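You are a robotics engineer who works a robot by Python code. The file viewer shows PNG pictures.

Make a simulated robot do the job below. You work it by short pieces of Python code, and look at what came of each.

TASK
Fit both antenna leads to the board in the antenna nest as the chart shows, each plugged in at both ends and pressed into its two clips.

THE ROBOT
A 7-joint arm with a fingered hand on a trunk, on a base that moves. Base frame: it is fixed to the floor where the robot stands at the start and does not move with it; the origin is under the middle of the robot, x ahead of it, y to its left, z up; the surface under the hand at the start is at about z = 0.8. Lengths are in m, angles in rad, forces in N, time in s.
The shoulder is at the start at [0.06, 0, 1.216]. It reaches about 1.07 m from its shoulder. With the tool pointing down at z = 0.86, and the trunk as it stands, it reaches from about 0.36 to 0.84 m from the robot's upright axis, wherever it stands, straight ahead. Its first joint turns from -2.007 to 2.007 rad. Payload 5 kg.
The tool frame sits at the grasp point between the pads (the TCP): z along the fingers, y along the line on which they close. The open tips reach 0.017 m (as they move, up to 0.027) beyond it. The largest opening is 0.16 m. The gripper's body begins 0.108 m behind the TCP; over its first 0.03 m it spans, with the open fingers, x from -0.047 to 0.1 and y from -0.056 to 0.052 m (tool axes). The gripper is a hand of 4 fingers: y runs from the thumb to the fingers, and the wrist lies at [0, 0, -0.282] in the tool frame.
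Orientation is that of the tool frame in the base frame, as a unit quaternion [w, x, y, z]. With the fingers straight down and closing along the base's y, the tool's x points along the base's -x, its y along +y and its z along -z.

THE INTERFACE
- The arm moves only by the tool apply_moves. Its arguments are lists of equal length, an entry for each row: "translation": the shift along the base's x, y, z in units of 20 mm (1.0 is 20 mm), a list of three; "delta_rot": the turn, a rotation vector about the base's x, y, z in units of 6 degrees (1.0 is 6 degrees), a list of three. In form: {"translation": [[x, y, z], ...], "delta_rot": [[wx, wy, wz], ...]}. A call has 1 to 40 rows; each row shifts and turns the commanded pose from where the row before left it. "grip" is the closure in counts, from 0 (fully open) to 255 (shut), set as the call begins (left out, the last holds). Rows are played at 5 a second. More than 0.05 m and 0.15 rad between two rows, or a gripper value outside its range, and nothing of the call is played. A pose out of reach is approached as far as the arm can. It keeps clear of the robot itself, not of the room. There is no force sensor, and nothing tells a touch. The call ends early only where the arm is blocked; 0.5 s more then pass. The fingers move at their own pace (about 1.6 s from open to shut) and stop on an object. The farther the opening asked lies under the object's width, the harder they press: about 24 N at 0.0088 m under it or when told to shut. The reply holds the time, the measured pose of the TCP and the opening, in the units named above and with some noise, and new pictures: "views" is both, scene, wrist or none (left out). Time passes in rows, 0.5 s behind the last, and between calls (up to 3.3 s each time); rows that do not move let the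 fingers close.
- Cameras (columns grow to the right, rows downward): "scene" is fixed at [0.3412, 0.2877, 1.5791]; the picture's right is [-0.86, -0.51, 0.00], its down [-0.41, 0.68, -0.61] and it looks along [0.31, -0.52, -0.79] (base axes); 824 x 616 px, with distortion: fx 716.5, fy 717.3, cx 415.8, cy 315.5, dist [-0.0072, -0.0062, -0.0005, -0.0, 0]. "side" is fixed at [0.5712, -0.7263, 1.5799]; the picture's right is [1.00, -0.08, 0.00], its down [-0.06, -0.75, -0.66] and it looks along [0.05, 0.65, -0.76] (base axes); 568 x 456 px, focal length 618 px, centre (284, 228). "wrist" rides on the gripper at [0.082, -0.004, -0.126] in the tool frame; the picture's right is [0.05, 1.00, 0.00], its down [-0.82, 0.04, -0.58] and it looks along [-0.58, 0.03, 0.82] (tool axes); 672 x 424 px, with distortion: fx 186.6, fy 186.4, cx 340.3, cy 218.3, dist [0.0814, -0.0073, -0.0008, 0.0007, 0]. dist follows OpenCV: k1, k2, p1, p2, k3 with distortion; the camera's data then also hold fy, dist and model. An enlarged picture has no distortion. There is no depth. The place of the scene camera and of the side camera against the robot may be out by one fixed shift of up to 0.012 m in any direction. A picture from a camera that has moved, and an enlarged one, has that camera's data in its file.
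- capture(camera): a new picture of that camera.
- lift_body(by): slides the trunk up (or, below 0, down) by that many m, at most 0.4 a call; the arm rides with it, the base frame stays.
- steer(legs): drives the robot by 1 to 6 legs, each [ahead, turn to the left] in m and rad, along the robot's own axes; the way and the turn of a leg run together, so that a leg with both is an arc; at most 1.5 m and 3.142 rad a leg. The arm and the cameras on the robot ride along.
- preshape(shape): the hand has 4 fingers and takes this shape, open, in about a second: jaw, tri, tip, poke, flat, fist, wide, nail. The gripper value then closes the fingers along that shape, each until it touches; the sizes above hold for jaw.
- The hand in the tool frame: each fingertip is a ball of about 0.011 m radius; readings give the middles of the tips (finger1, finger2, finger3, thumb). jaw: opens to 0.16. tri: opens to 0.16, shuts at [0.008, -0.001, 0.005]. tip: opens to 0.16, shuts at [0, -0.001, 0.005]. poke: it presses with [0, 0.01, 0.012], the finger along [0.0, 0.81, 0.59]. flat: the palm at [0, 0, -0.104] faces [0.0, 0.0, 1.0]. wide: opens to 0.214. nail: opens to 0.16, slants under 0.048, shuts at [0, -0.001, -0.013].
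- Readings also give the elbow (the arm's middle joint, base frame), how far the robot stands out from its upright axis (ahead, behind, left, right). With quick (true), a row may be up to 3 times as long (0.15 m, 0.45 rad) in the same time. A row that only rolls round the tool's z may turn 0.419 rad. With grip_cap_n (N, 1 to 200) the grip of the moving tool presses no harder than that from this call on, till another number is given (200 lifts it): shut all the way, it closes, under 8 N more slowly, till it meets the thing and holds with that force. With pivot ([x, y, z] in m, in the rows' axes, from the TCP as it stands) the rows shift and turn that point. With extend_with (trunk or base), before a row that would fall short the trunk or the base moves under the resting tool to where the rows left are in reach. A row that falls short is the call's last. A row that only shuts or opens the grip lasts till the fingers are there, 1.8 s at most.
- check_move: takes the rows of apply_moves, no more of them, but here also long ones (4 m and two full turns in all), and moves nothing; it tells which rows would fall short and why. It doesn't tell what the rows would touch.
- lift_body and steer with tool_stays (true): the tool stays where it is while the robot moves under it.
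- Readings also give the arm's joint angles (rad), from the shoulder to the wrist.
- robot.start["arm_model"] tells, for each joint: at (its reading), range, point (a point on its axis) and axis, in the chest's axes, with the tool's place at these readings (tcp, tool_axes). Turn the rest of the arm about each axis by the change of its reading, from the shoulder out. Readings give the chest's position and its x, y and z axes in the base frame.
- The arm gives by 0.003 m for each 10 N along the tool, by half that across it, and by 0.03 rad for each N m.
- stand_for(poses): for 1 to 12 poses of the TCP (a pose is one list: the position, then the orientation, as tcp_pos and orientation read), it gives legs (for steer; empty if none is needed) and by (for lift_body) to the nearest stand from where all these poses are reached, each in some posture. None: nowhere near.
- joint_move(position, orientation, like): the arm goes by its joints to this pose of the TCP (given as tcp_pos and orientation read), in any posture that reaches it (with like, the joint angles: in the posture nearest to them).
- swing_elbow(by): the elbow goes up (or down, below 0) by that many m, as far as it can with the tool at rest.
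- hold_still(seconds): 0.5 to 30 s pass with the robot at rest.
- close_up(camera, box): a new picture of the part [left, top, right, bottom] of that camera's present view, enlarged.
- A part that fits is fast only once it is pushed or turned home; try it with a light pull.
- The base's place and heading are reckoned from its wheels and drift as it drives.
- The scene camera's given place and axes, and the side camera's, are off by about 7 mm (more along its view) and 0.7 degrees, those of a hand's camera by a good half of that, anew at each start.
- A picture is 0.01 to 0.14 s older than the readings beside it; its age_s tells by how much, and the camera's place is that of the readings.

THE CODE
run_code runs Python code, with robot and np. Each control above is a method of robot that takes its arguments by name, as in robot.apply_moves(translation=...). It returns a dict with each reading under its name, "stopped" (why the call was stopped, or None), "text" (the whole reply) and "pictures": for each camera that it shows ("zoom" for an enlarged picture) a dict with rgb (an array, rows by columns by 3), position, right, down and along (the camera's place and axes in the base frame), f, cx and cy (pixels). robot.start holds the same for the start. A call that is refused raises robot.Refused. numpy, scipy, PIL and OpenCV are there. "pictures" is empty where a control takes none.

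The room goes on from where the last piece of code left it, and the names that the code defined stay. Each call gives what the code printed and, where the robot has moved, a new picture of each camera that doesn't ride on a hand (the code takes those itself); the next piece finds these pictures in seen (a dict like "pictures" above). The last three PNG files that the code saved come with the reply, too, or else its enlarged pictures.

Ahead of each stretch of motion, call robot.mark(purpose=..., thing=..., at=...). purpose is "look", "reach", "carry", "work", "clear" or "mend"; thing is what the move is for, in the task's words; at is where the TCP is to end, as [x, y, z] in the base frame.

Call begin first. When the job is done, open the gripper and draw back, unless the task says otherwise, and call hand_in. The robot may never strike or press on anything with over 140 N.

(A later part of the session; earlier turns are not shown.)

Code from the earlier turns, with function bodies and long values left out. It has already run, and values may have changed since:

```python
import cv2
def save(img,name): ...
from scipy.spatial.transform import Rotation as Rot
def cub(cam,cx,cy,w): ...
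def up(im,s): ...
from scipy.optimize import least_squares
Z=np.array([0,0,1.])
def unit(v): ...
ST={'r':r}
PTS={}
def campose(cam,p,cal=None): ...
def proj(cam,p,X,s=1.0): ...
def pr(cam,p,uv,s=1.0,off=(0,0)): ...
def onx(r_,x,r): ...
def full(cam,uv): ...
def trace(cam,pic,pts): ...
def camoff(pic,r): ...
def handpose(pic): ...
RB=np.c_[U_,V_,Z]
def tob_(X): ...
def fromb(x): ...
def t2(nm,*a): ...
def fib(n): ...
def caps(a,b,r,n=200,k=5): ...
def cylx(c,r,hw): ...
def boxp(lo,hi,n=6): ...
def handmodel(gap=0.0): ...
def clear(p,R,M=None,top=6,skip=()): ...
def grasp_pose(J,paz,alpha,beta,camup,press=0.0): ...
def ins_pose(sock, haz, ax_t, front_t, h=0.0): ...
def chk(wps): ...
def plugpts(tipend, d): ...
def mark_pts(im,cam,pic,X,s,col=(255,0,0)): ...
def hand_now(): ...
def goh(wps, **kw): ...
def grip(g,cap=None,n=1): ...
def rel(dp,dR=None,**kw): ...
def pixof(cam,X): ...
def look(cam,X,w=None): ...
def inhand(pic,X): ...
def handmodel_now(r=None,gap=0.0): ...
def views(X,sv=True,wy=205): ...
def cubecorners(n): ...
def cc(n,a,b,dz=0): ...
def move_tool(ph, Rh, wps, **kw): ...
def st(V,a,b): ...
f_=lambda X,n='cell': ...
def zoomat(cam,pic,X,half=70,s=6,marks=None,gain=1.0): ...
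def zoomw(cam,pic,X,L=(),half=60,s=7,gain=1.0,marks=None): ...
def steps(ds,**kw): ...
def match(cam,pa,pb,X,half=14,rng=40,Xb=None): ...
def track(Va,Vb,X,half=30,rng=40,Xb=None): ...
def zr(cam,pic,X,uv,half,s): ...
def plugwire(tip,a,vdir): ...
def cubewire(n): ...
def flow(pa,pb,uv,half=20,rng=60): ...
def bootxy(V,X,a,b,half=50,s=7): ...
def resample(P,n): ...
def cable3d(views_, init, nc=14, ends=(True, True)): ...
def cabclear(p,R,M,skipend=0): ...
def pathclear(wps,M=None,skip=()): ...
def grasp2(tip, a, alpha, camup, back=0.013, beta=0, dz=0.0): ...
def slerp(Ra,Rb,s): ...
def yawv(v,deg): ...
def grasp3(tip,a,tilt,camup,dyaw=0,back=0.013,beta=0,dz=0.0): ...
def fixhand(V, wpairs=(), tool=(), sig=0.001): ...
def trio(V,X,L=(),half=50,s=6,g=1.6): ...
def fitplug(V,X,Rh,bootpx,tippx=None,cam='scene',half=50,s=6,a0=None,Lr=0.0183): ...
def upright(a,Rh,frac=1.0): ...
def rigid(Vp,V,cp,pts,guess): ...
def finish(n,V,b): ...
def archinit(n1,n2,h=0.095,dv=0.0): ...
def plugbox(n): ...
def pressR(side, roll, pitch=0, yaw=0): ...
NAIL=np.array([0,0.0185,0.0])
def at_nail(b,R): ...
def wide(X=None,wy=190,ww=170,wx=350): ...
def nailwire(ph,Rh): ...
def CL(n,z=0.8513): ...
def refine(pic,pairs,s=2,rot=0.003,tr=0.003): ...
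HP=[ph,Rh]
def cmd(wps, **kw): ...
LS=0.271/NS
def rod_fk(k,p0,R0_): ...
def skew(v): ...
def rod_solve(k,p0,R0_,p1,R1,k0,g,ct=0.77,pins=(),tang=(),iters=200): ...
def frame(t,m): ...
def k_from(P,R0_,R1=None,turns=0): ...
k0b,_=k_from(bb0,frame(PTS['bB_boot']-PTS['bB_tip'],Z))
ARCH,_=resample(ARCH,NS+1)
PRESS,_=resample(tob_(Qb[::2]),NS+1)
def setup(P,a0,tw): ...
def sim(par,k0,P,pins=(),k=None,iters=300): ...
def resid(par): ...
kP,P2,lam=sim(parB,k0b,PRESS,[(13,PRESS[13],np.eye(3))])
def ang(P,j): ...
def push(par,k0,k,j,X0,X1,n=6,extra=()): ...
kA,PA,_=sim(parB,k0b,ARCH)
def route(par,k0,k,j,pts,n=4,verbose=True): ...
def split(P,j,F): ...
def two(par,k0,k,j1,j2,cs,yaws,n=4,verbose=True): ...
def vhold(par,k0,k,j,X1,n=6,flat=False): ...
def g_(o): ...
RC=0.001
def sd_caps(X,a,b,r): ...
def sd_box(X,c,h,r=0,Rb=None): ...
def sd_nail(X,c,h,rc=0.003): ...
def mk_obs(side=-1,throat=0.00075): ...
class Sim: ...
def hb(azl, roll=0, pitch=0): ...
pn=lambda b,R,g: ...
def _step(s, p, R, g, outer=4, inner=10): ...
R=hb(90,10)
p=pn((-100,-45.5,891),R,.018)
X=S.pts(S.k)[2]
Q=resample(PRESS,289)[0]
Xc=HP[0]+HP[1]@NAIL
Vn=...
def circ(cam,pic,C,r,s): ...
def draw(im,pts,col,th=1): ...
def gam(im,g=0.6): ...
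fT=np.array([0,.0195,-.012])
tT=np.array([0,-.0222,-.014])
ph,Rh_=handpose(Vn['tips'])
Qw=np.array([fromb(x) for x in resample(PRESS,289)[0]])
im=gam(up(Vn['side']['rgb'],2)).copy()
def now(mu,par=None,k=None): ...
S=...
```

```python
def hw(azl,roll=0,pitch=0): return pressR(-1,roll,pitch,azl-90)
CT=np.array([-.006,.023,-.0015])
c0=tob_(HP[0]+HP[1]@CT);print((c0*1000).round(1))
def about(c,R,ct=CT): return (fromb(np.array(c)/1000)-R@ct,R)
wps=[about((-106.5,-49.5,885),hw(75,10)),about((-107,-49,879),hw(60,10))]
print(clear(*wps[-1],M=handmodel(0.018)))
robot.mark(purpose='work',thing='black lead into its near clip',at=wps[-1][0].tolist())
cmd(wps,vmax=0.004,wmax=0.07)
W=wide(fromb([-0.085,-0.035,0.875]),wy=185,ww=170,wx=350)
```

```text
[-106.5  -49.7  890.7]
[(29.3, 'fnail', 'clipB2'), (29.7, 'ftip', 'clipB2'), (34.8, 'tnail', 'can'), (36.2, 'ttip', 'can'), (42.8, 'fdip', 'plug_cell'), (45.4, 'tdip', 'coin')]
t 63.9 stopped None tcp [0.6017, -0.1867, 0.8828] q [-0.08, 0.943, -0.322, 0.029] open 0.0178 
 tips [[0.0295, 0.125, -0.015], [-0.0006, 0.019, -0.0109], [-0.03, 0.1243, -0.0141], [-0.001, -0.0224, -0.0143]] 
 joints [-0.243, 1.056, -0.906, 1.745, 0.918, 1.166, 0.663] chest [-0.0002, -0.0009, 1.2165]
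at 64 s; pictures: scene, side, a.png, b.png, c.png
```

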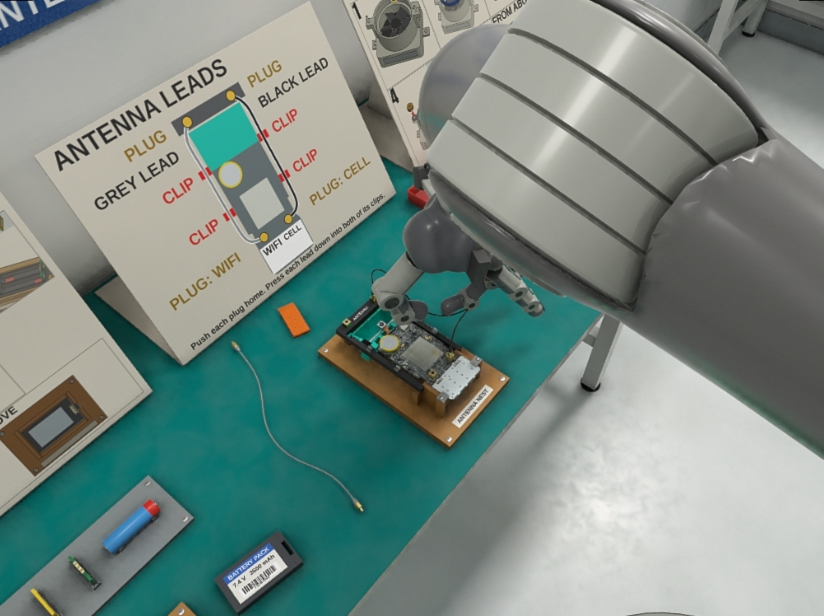

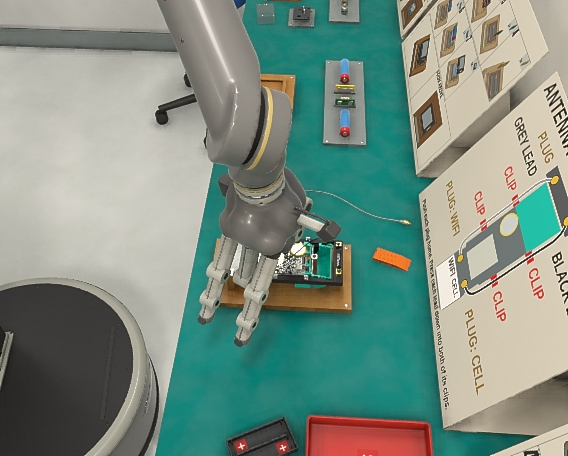

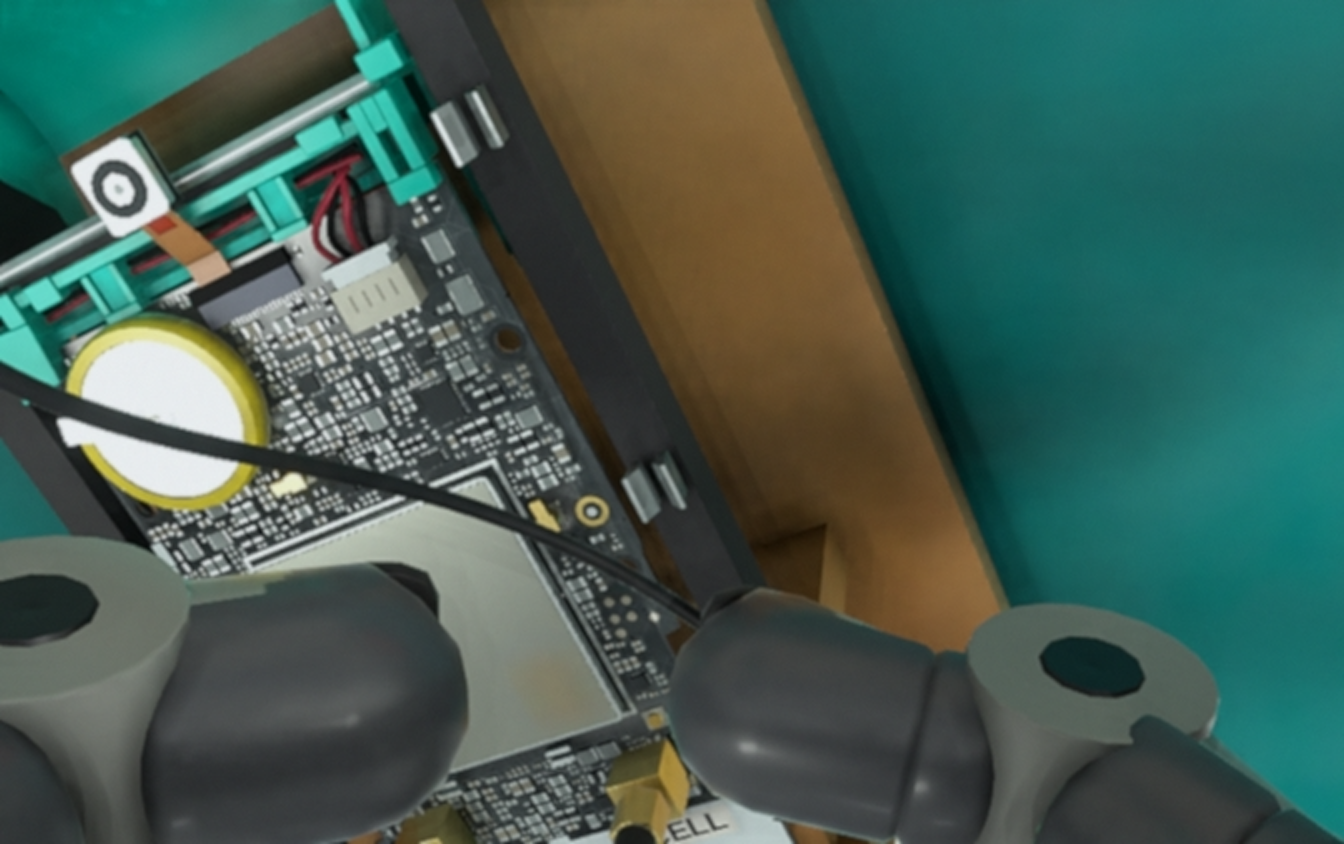

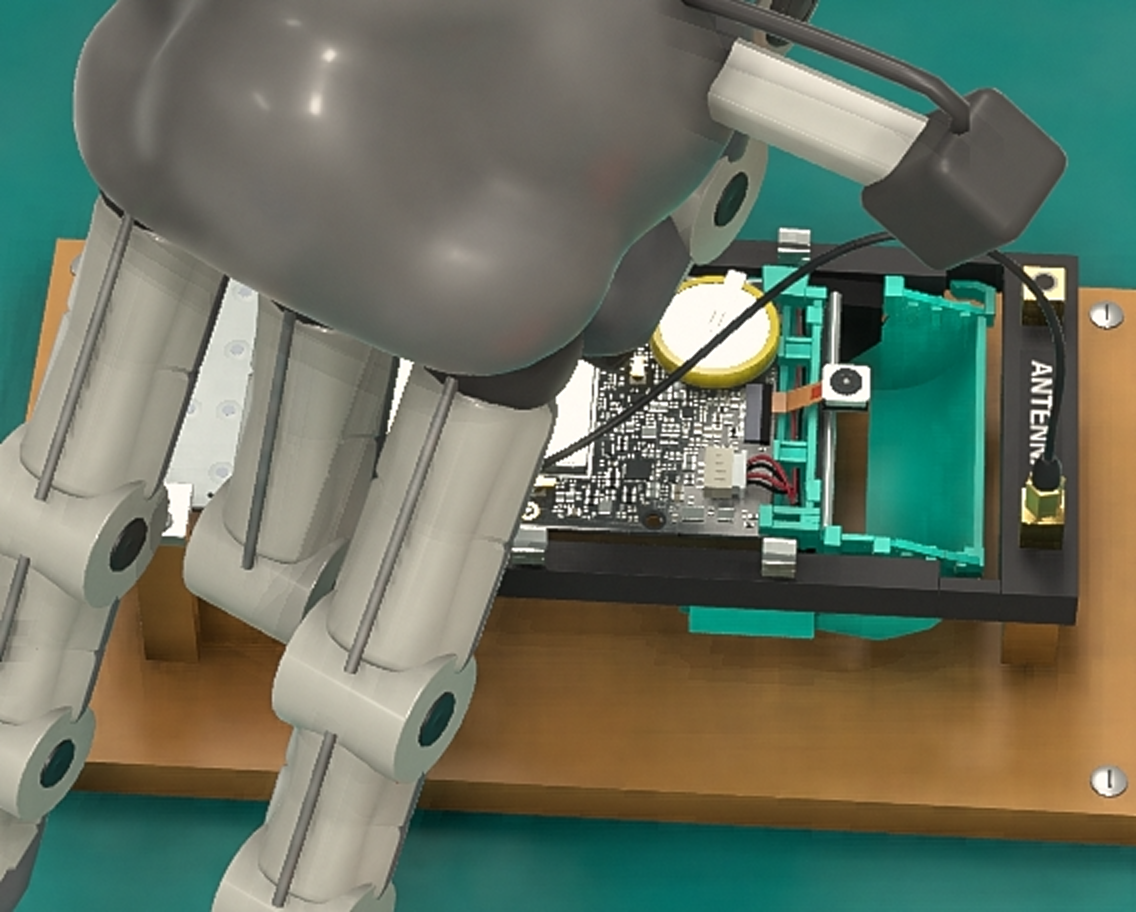

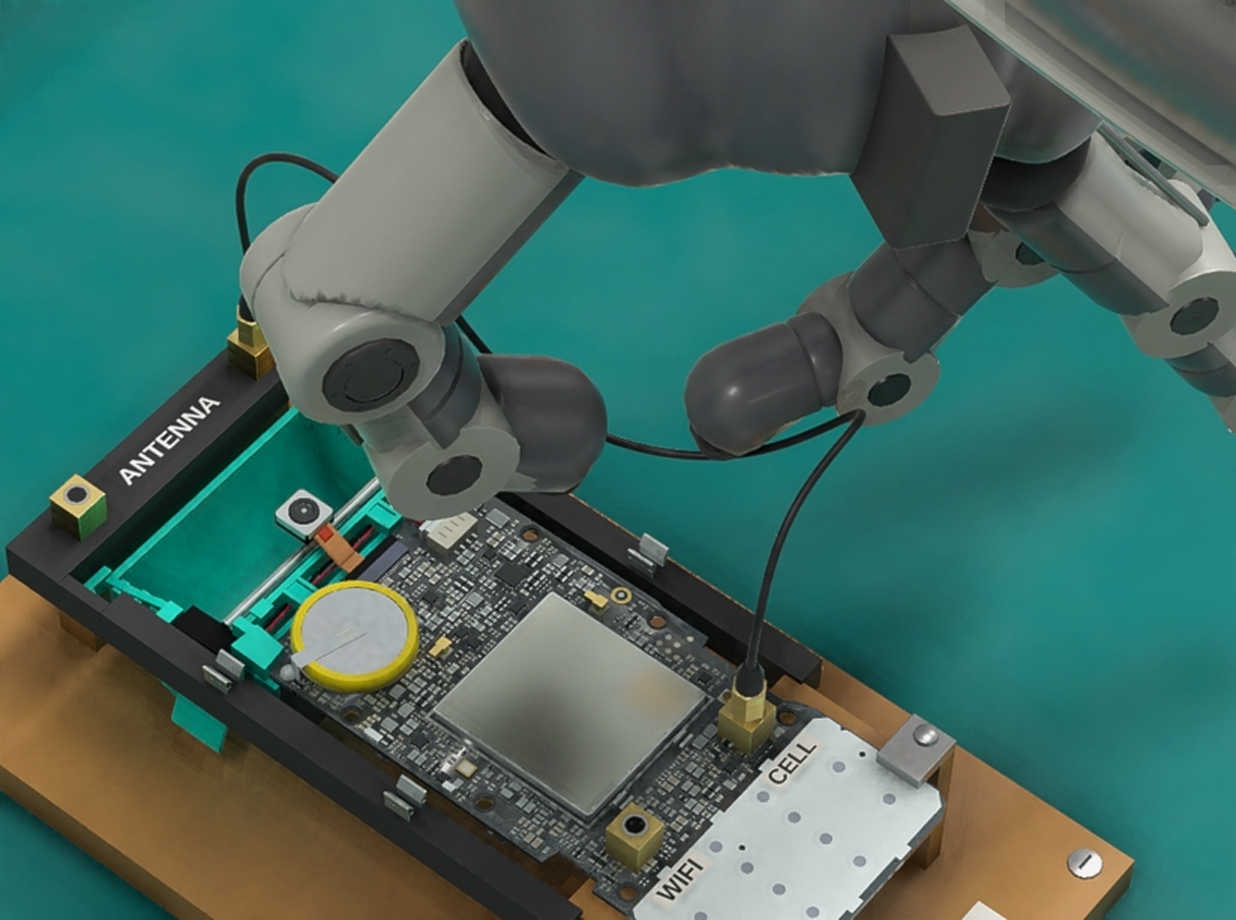

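```python
print([k for k in PTS])
def fixall(W,pairs,tool=()):
    ph,Rh=fixhand(W,pairs,tool,sig=0.003);print('hand - HP (board mm)',(RB.T@(ph-HP[0])*1000).round(2));return ph,Rh
print(proj('wrist',W['tips'],np.array([CL('clipB2'),CL('clipB1')]),2) if 'clipB2' in PTS else '')
```

```text
['antB', 'antG', 'bA_boot', 'bA_tip', 'bB_boot', 'bB_tip', 'cam', 'cell', 'clampB', 'clampG', 'clipB1', 'clipB2', 'clipG1', 'clipG2', 'dot1', 'dot2', 'dot3', 'gA_boot', 'gA_tip', 'gB_boot', 'gB_tip', 'knob', 'ring', 'scrBfar', 'scrBnear', 'scrGfar', 'scrGnear', 'wifi']
[[628.7403 513.9693]
 [437.9415 156.6426]]
at 64 s; pictures: none, as the robot has not moved
```

```python
ph,Rh=fixall(W,[(CL('clipB2'),(655,488)),(CL('clipB1'),(470,127)),(PTS['cam'],(120,187)),(PTS['ring'],(591,511))],[('scene',fT,(737,398))])
def shape(W,wr,sd_,sc_,init):
    vs=[('wrist',W['fix'],2,np.array(p_,float)) for p_ in wr]+[('side',W['side'],2,np.array(p_,float)) for p_ in sd_]+[('scene',W['scene'],1.5,np.array(p_,float)) for p_ in sc_]
    Q,L=cable3d(vs,init,nc=16);return np.array([tob_(q) for q in resample(Q,37)[0]])
Q2=shape(W,[[(0,378),(100,418),(200,446),(300,468),(400,489),(500,517),(600,562),(695,617)]],
 [[(547,467),(600,432),(680,370),(760,305),(830,257),(890,237)],[(990,252),(1030,285),(1053,335),(1057,400),(1050,458)]],
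 [[(750,668),(760,620),(772,565),(795,505),(825,460),(858,420)],[(850,417),(810,433),(770,447),(720,455),(660,453),(610,438)],[(487,350),(473,334),(460,318)],[(335,178),(300,161),(270,158),(247,175),(241,210),(245,240)]],
 np.array([fromb(x-Z*0.011*np.sin(np.pi*min(i/26,0.5+(i-13)/46 if i>13 else 1))) for i,x in enumerate(PRESS)]))
print((Q2*1000).round(1)[::2].tolist())
T2=np.array([(fromb(q)-ph)@Rh for q in Q2]);print((T2*1000).round(1)[9:24].tolist());print([ang(Q2,j) for j in range(11,20)])
```

```text
hand fix mm [-0.53  3.85  1.64] [ 0.1  0.6 -1.1  0.2  0.   0.4  1.1 -1.   0.5  0.1]
hand - HP (board mm) [ 0.27 -0.3   0.92]
cable length 0.2667 rms 0.75
[[-131.0, -16.9, 869.0], [-130.8, -19.4, 883.6], [-129.0, -26.2, 896.5], [-128.1, -38.3, 904.6], [-125.9, -52.2, 902.5], [-118.5, -57.3, 891.5], [-108.7, -51.5, 882.2], [-97.2, -43.4, 877.8], [-84.6, -36.0, 878.9], [-72.8, -30.2, 885.5], [-62.5, -26.2, 895.5], [-53.0, -24.1, 906.6], [-43.4, -23.3, 917.8], [-30.4, -22.5, 924.4], [-15.9, -22.2, 922.6], [-5.6, -22.5, 912.3], [-0.8, -23.7, 898.4], [0.5, -25.6, 883.8], [0.0, -26.1, 869.0]]
[[-16.3, 33.8, -21.2], [-12.2, 33.6, -15.1], [-9.2, 30.3, -9.2], [-6.6, 25.5, -4.2], [-3.9, 19.8, -0.3], [-0.8, 13.7, 2.3], [2.8, 7.3, 3.6], [6.5, 0.9, 3.5], [10.3, -5.2, 1.8], [13.9, -11.0, -1.2], [17.3, -16.3, -5.0], [20.8, -21.1, -9.5], [24.4, -25.5, -14.2], [28.0, -29.5, -19.3], [31.8, -33.2, -24.5]]
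[(31, -39), (36, -28), (35, -17), (33, -7), (30, 4), (28, 16), (26, 27), (24, 36), (21, 42)]
at 64 s; pictures: none, as the robot has not moved
```

```python
HP[0]=ph.copy()
CE=np.array([-.001,.0115,0])
print((tob_(HP[0]+HP[1]@CE)*1000).round(1))
wps=[about((-96.5,-42,876),hw(50,10),CE),about((-97,-40,870),hw(38,10),CE)]
print(clear(*wps[-1],M=handmodel(0.018)))
cmd(wps,vmax=0.004,wmax=0.07)
W=wide(fromb([-0.085,-0.035,0.87]),wy=190,ww=170,wx=345)
```

```text
[-96.6 -41.8 880.4]
[(19.8, 'fnail', 'clipB2'), (20.5, 'ftip', 'clipB2'), (25.9, 'tnail', 'can'), (27.3, 'ttip', 'teal'), (27.9, 'fdip', 'plug_cell'), (35.4, 'tdip', 'camm')]
t 65.9 stopped None tcp [0.6045, -0.1898, 0.8714] q [-0.073, 0.864, -0.496, 0.045] open 0.0178 
 tips [[0.0295, 0.125, -0.015], [-0.0006, 0.019, -0.0109], [-0.03, 0.1243, -0.0141], [-0.001, -0.0224, -0.0143]] 
 joints [-0.307, 1.105, -0.965, 1.791, 1.052, 1.133, 0.988] chest [-0.0003, -0.0007, 1.2165]
at 66 s; pictures: scene, side, a.png, b.png, c.png
```

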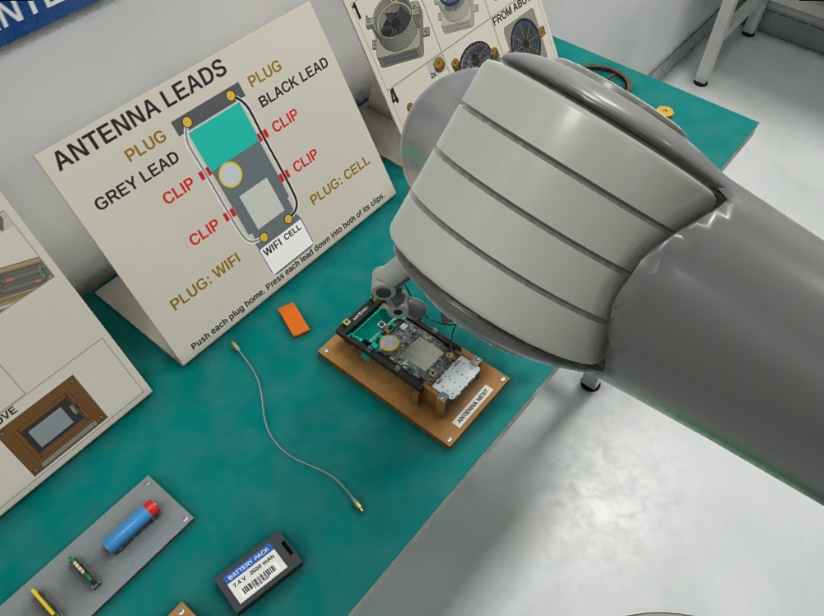

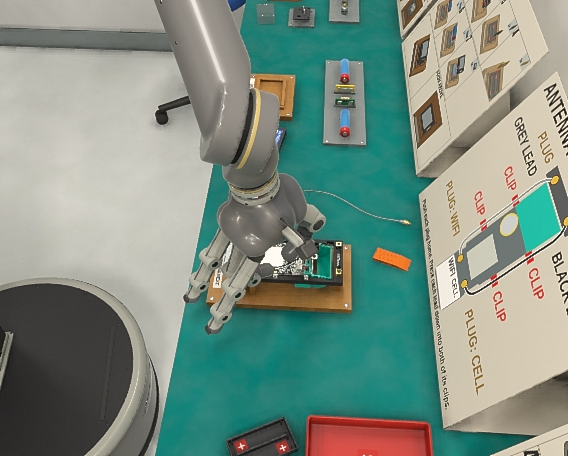

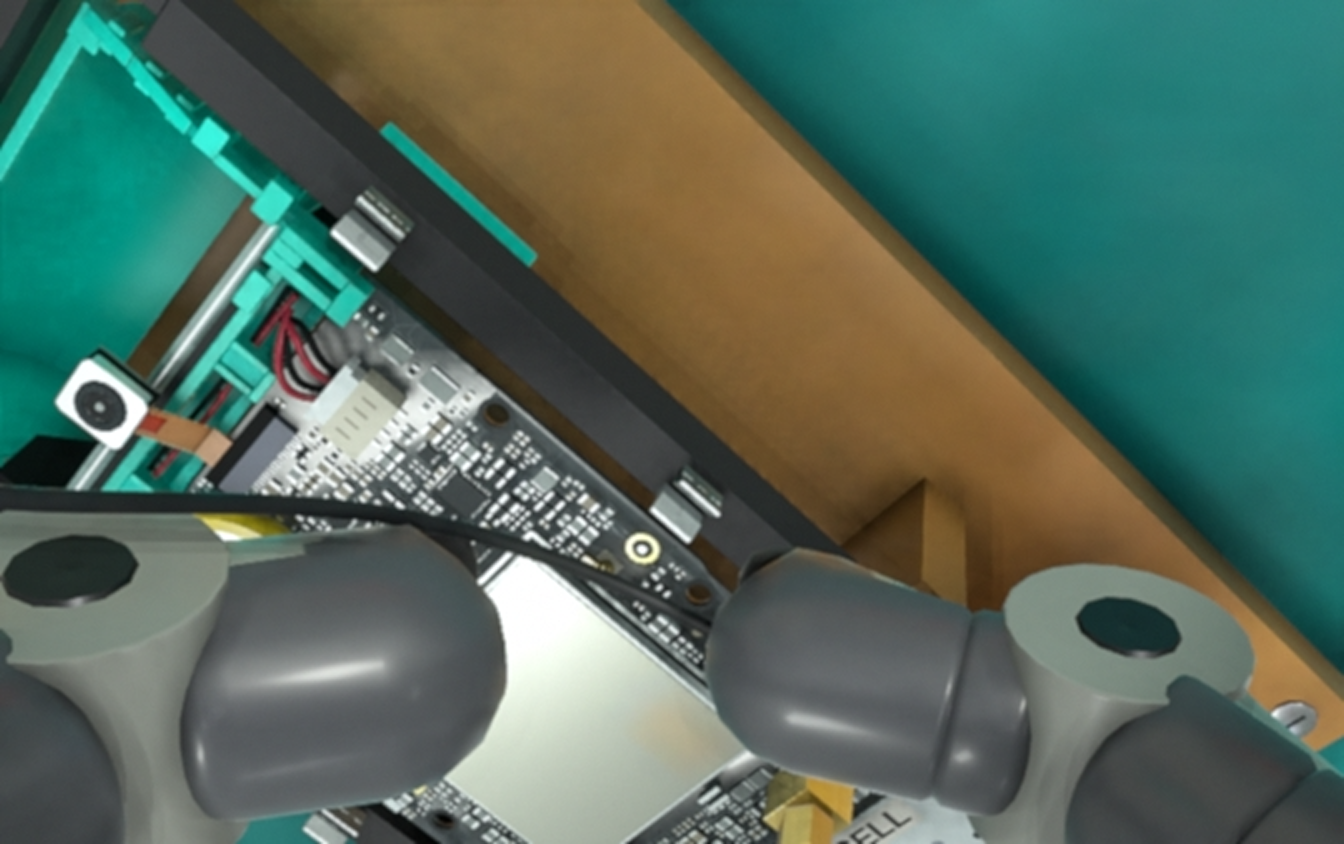

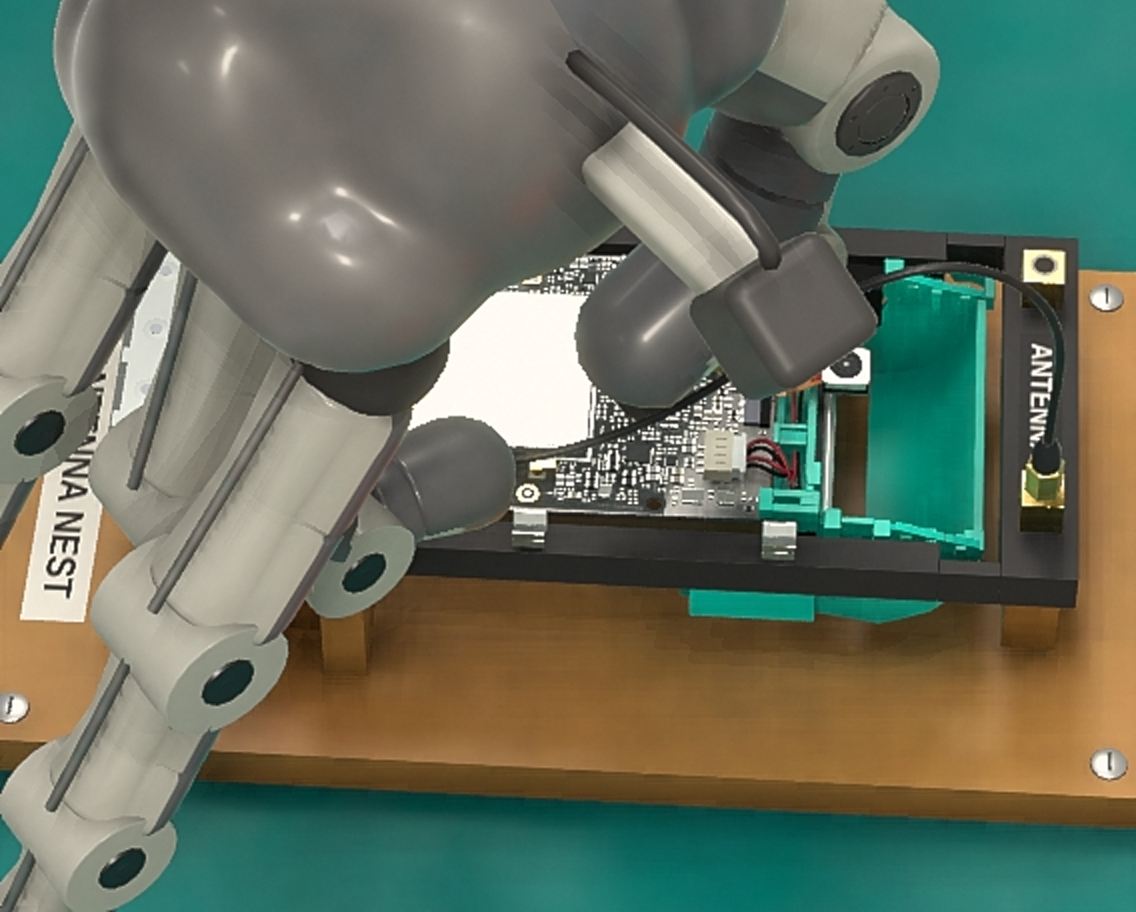

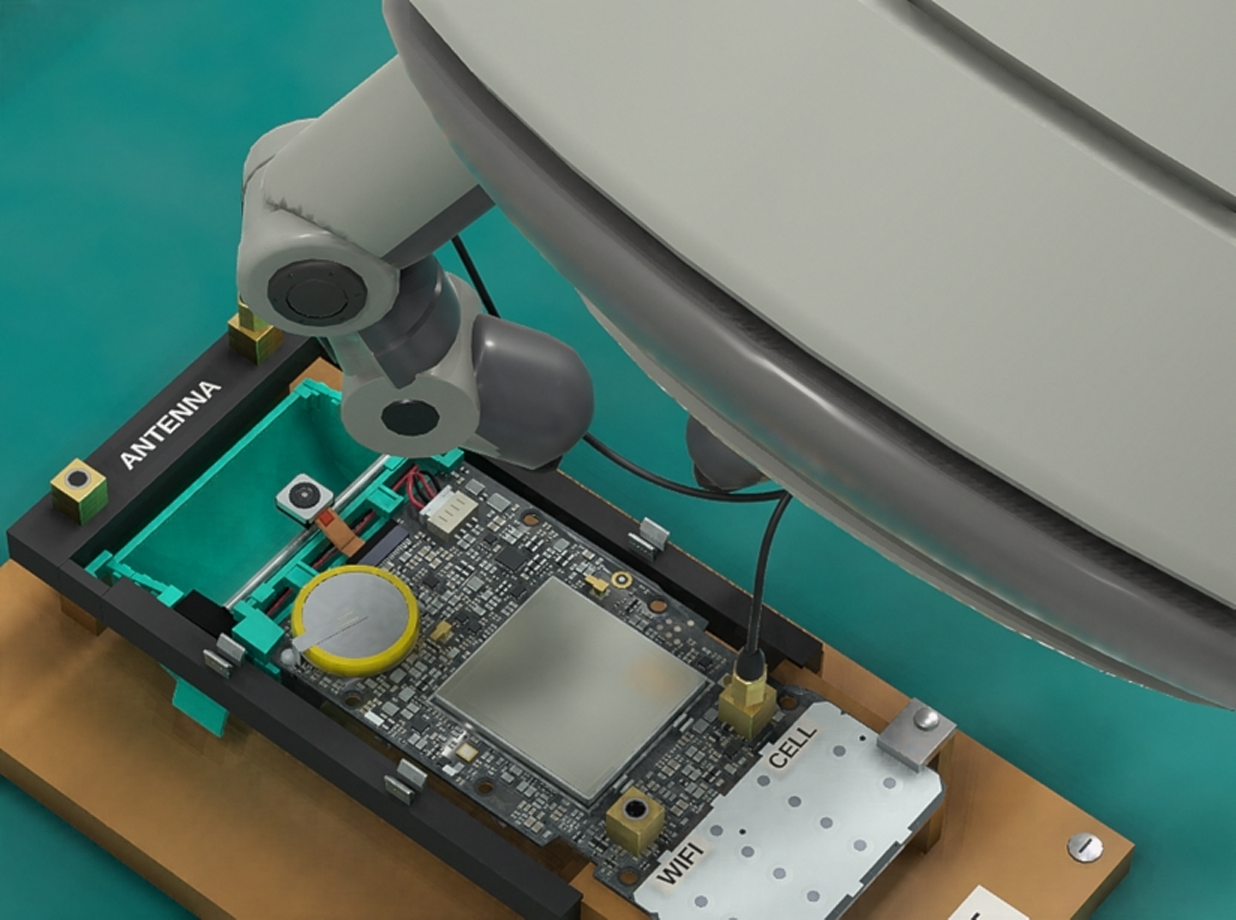

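```python
ph,Rh=fixall(W,[(CL('clipB2'),(695,490)),(CL('clipB1'),(384,214)),(PTS['cam'],(100,405)),(PTS['ring'],(642,548))],[('side',fT,(456,476))])
Q3=shape(W,[[(0,499),(100,500),(200,501),(300,505),(380,513),(450,526),(520,547),(600,577),(660,601),(706,620)]],
 [[(517,459),(560,453),(610,437),(660,414),(715,382)],[(877,283),(920,269),(970,268),(1020,283),(1050,315),(1058,360),(1054,410),(1050,440)]],
 [[(751,650),(755,610),(762,560),(772,520),(785,497)],[(775,495),(740,497),(700,494),(660,481),(620,460),(587,436)],[(492,313),(474,275),(457,238)]],
 np.array([fromb(x-Z*0.010*np.sin(np.pi*min(i/26,0.5+(i-13)/46 if i>13 else 1))) for i,x in enumerate(Q2)]))
print((Q3*1000).round(1)[::2].tolist())
T2=np.array([(fromb(q)-ph)@Rh for q in Q3]);print((T2*1000).round(1)[9:24].tolist());print([ang(Q3,j) for j in range(11,20)])
print((tob_(ph+Rh@CE)*1000).round(1))
```

```text
hand fix mm [0.25 5.4  0.13] [-0.4  4.9 -4.5  3.2  0.3 -3.3  3.8 -3.3 -0.5 -3. ]
hand - HP (board mm) [-0.04  1.3  -1.15]
cable length 0.2205 rms 1.11
[[-131.0, -16.8, 869.1], [-128.3, -21.4, 879.9], [-123.6, -30.8, 885.6], [-119.0, -40.7, 881.1], [-109.8, -40.2, 873.7], [-98.6, -36.8, 870.4], [-86.7, -34.2, 871.6], [-75.4, -32.0, 875.6], [-65.4, -30.8, 882.4], [-57.9, -31.8, 892.1], [-50.9, -32.8, 902.0], [-43.8, -33.3, 912.0], [-33.8, -31.7, 918.4], [-22.3, -27.9, 918.6], [-12.1, -23.9, 913.2], [-4.3, -21.4, 904.2], [-0.2, -20.9, 892.8], [0.7, -22.4, 880.7], [0.1, -26.1, 869.0]]
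[[-5.8, 16.5, -3.6], [-3.5, 11.2, -1.6], [-0.9, 5.8, -0.7], [1.8, 0.3, -0.8], [4.5, -5.1, -1.7], [7.1, -10.5, -2.9], [9.7, -15.7, -5.0], [12.4, -20.1, -8.2], [15.1, -23.7, -12.3], [17.8, -27.0, -16.7], [20.5, -30.2, -21.2], [23.1, -33.5, -25.7], [25.5, -36.8, -30.2], [27.9, -40.4, -34.6], [30.4, -44.9, -37.9]]
[(12, 6), (11, 14), (11, 19), (11, 25), (7, 34), (-1, 45), (-8, 52), (-10, 54), (-8, 54)]
[-97.  -38.8 868.9]
at 66 s; pictures: none, as the robot has not moved
```

```python
W0=W
W=wide(fromb([-0.085,-0.035,0.87]),wy=190,ww=170,wx=345)
for w_ in (W0,W):
    p_,R_=handpose(w_['tips']);print(p_.round(4),np.degrees(Rot.from_matrix(RB.T@R_@HP[1].T@RB).as_rotvec()).round(2),w_['tips'].get('age_s'))
print(np.abs(W['tips']['rgb'].astype(int)-W0['tips']['rgb']).mean())
q=refine(W['tips'],[(CL('clipB2'),(695,490)),(CL('clipB1'),(384,214)),(PTS['cam'],(100,405)),(PTS['ring'],(642,548))],rot=0.02)
p_,R_=handpose(q);print(p_.round(4),np.degrees(Rot.from_matrix(RB.T@R_@HP[1].T@RB).as_rotvec()).round(2))
```

```text
[ 0.6042 -0.1917  0.8707] [-0.34 -0.12  0.25] 0.042
[ 0.6042 -0.1917  0.8707] [-0.34 -0.12  0.25] 0.042
6.188720097043557
refine [ 1.01  8.71  2.96 18.08 16.72  6.07] res [-0.4  3.3 -3.   2.4  0.3 -2.4  2.9 -3.1]
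[ 0.6046 -0.1862  0.8719] [-1.79 -0.08  0.33]
at 66 s; pictures: a.png, b.png, c.png
```

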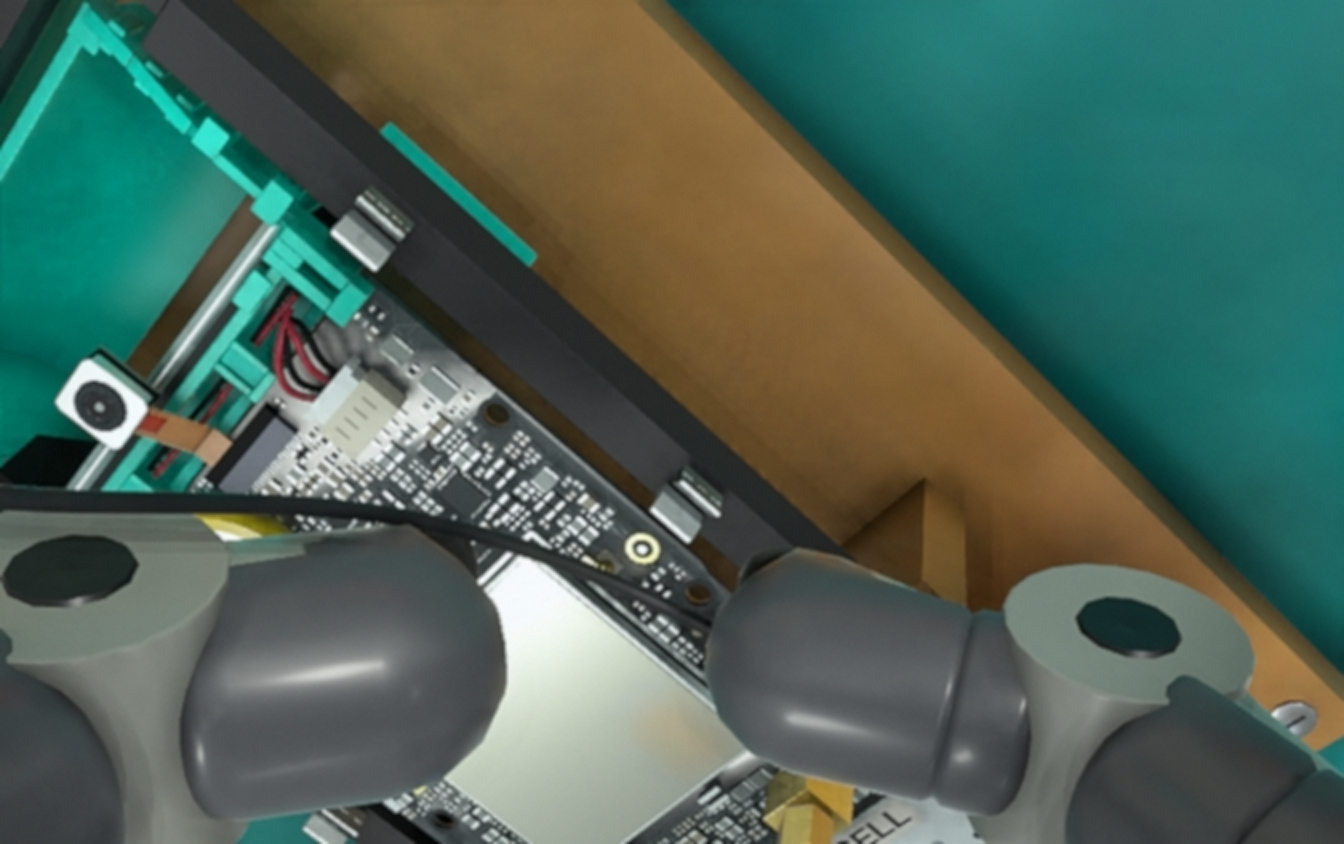

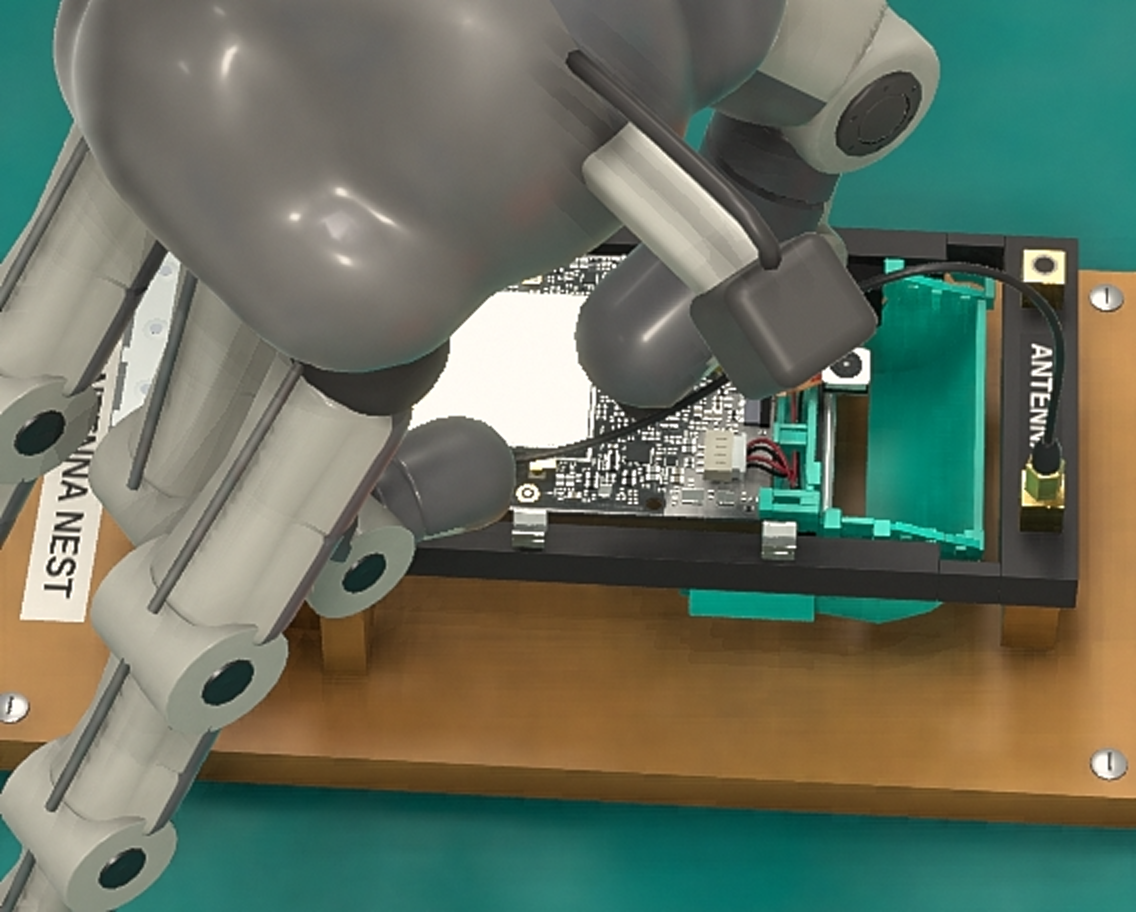

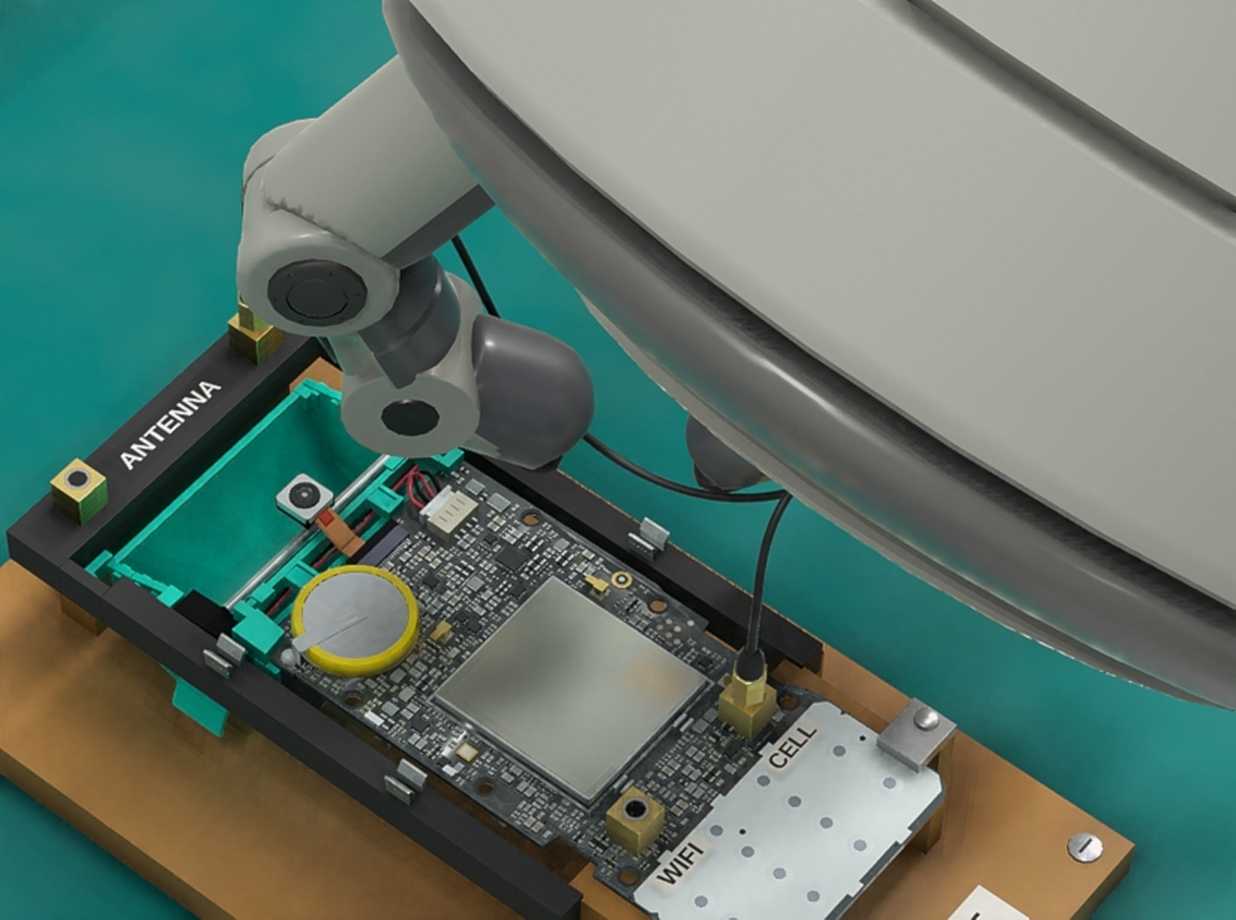

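```python
ph,Rh=fixall(W,[(CL('clipB2'),(681,511)),(CL('clipB1'),(365,237)),(PTS['cam'],(100,405)),(PTS['ring'],(642,548))],[('side',fT,(456,476))])
Zw=cub('wrist',345,193,112)
im=gam(up(Zw['rgb'],2),0.55).copy();save(im,'a')
Zs_=look('side',fromb([-0.085,-0.036,0.862]),90);save(gam(up(Zs_['rgb'],3),0.6)[300:1100,300:1500].copy(),'b')
Zc=look('scene',fromb([-0.095,-0.036,0.865]),130);save(gam(up(Zc['rgb'],3),0.6)[500:1300,600:1800].copy(),'c')
def local(W,obs,n=4):
    # a smooth piece of lead, y/z as polynomials of u, from traced pixels in several views
    rays=[pr(c,W['fix'] if c=='wrist' else W[c],uv,1.5 if c=='scene' else 2) for c,pts in obs for uv in pts]
    O=np.array([tob_(o) for o,d in rays]);D=np.array([RB.T@d for o,d in rays])
    t0=(0.865-O[:,2])/D[:,2]
    def cv(x,u): s=(u+0.085)/0.03;return np.polyval(x[:n],s),np.polyval(x[n:2*n],s)
    def f(x):
        X=O+D*x[2*n:,None];y,z=cv(x,X[:,0]);return np.r_[X[:,1]-y,X[:,2]-z]/0.0003
    x0=np.r_[np.zeros(n-1),-0.036,np.zeros(n-1),0.865,t0];s=least_squares(f,x0,x_scale=0.001)
    X=O+D*s.x[2*n:,None];print('rms %.2f  u range'%np.sqrt(np.mean(s.fun**2)),(X[:,0].min()*1000).round(),(X[:,0].max()*1000).round())
    return lambda u:np.c_[(np.atleast_1d(u),)+cv(s.x,np.atleast_1d(u))]
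cf=local(W,[('wrist',[(380,513),(450,526),(520,547),(600,577),(660,601),(706,620)]),('side',[(517,459),(560,453),(610,437),(660,414),(715,382)]),('scene',[(760,497),(740,497),(700,494),(660,481),(620,460),(587,436)])],5)
for q in cf(np.arange(-0.11,-0.06,0.005)): print((q*1000).round(1),((fromb(q)-ph)@Rh*1000).round(1))
print((tob_(ph+Rh@CE)*1000).round(1))
```

```text
hand fix mm [0.19 2.75 1.83] [ 0.7 -0.6  0.6 -0.4 -0.4  1.3 -1.   0.2 -0.4 -0.8]
hand - HP (board mm) [ 0.27 -1.33  0.55]
rms 0.40  u range -111.0 -59.0
[-110.   -44.6  869.3] [-6.7 24.  -1. ]
[-105.   -40.9  869.2] [-6.6 17.8  0.2]
[-100.   -38.3  869.3] [-5.5 12.4  1.1]
[-95.  -36.5 869.6] [-3.8  7.4  1.6]
[-90.  -35.2 870.3] [-1.7  2.6  1.8]
[-85.  -34.3 871.4] [ 0.7 -2.   1.5]
[-80.  -33.6 873.2] [ 3.2 -6.6  0.5]
[-75.  -33.1 875.9] [  6.  -11.2  -1.4]
[-70.  -33.  879.8] [  9.  -15.8  -4.6]
[-65.  -33.7 885.3] [ 12.7 -20.3  -9.4]
[-96.7 -41.4 870.6]
at 66 s; pictures: a.png, b.png, c.png
```

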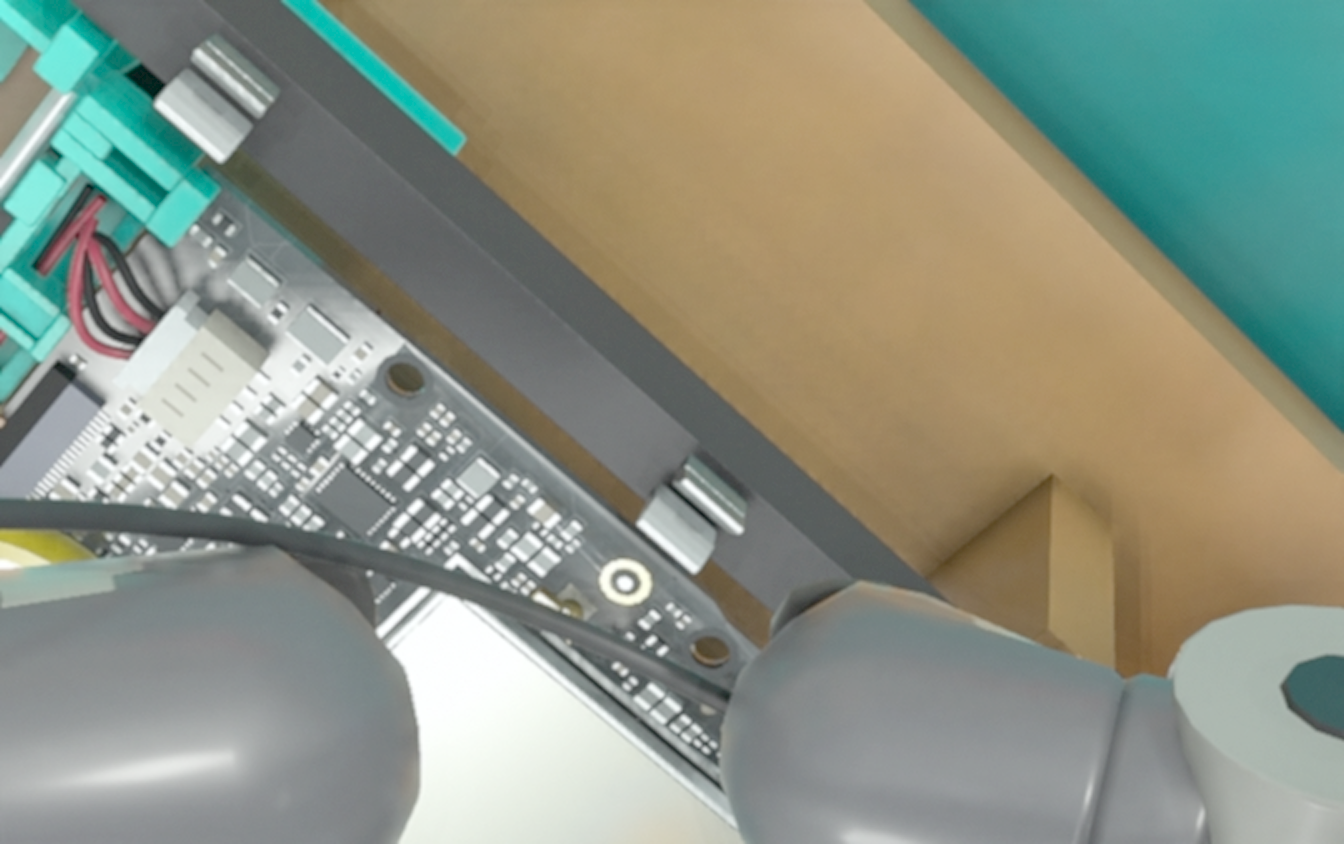

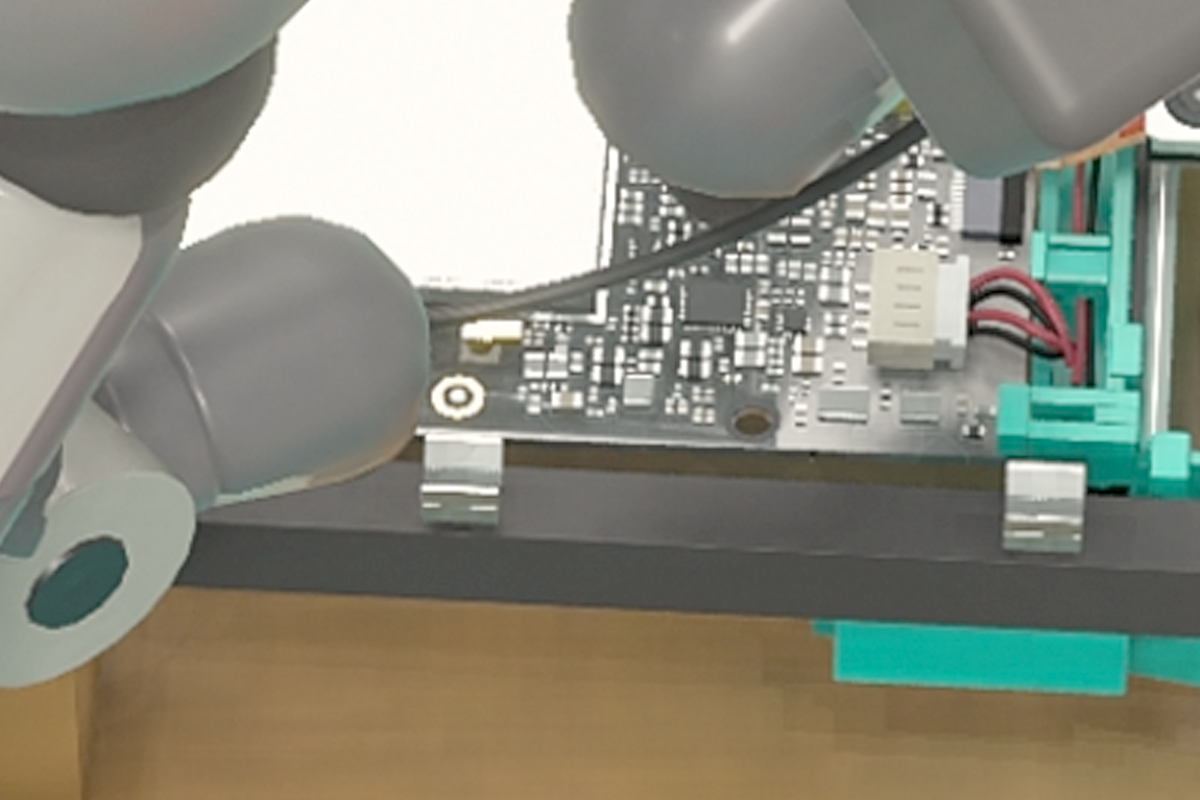

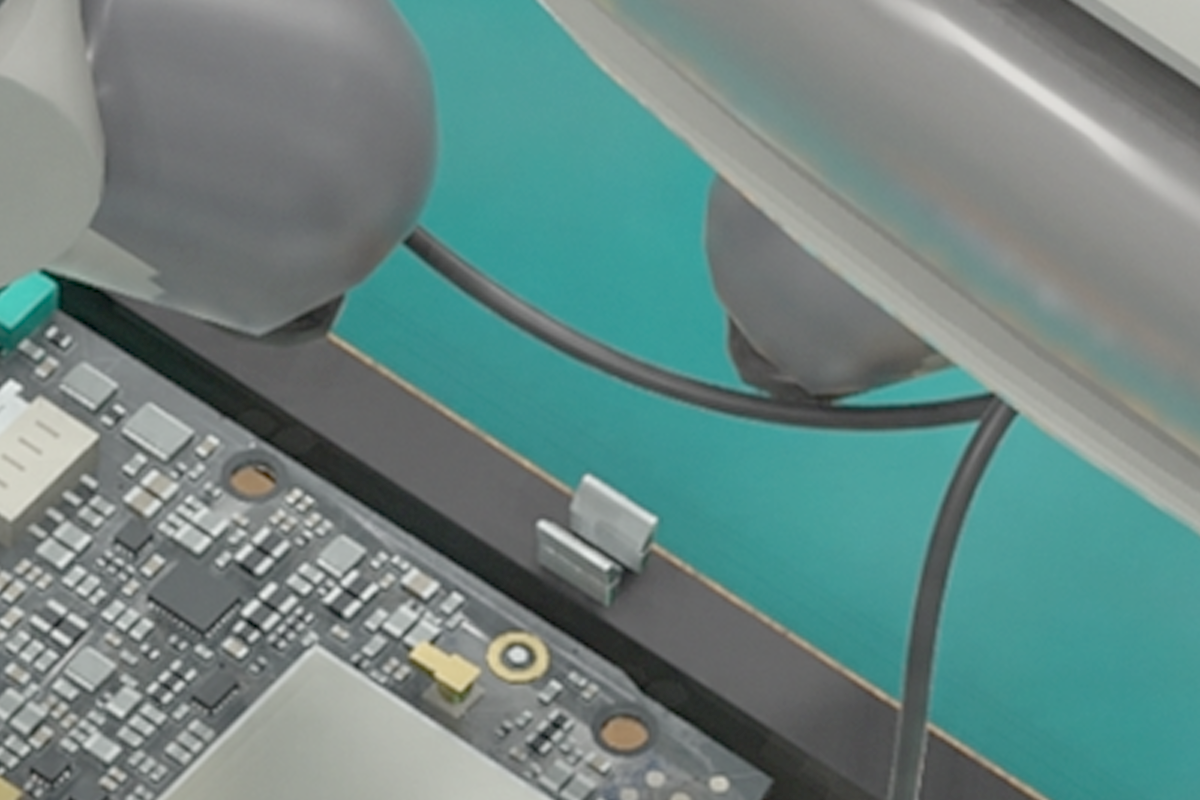

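```python
HP[0]=ph.copy()
CC=np.array([-.0005,.0003,.00165])
wps=[about((-92,-36.4,856.5),hw(29,5),CC)]
print(clear(*wps[-1],M=handmodel(0.018)))
cmd(wps,vmax=0.003,wmax=0.05)
def near3(X,wx=345,wy=200,g=0.6):
    W={'pose':ST['r'],'tips':cub('wrist',wx,wy,112),'side':look('side',X,90),'scene':look('scene',X,130)}
    save(gam(up(W['tips']['rgb'],2),g),'a');save(gam(up(W['side']['rgb'],2),g),'b');save(gam(up(W['scene']['rgb'],1.5),g),'c');return W
W=near3(fromb([-0.085,-0.036,0.857]))
```

```text
[(10.9, 'fnail', 'clipB2'), (11.6, 'tnail', 'can'), (12.0, 'ftip', 'railB'), (12.4, 'ttip', 'teal'), (19.7, 'fdip', 'railB'), (19.7, 'tdip', 'coin')]
t 67.7 stopped None tcp [0.6, -0.19, 0.8563] q [-0.036, 0.825, -0.563, 0.026] open 0.0178 
 tips [[0.0295, 0.125, -0.015], [-0.0006, 0.019, -0.0109], [-0.03, 0.1243, -0.0141], [-0.001, -0.0224, -0.0143]] 
 joints [-0.363, 1.189, -1.021, 1.756, 1.021, 1.164, 1.208] chest [-0.0003, -0.0006, 1.2162]
at 68 s; pictures: scene, side, a.png, b.png, c.png
```

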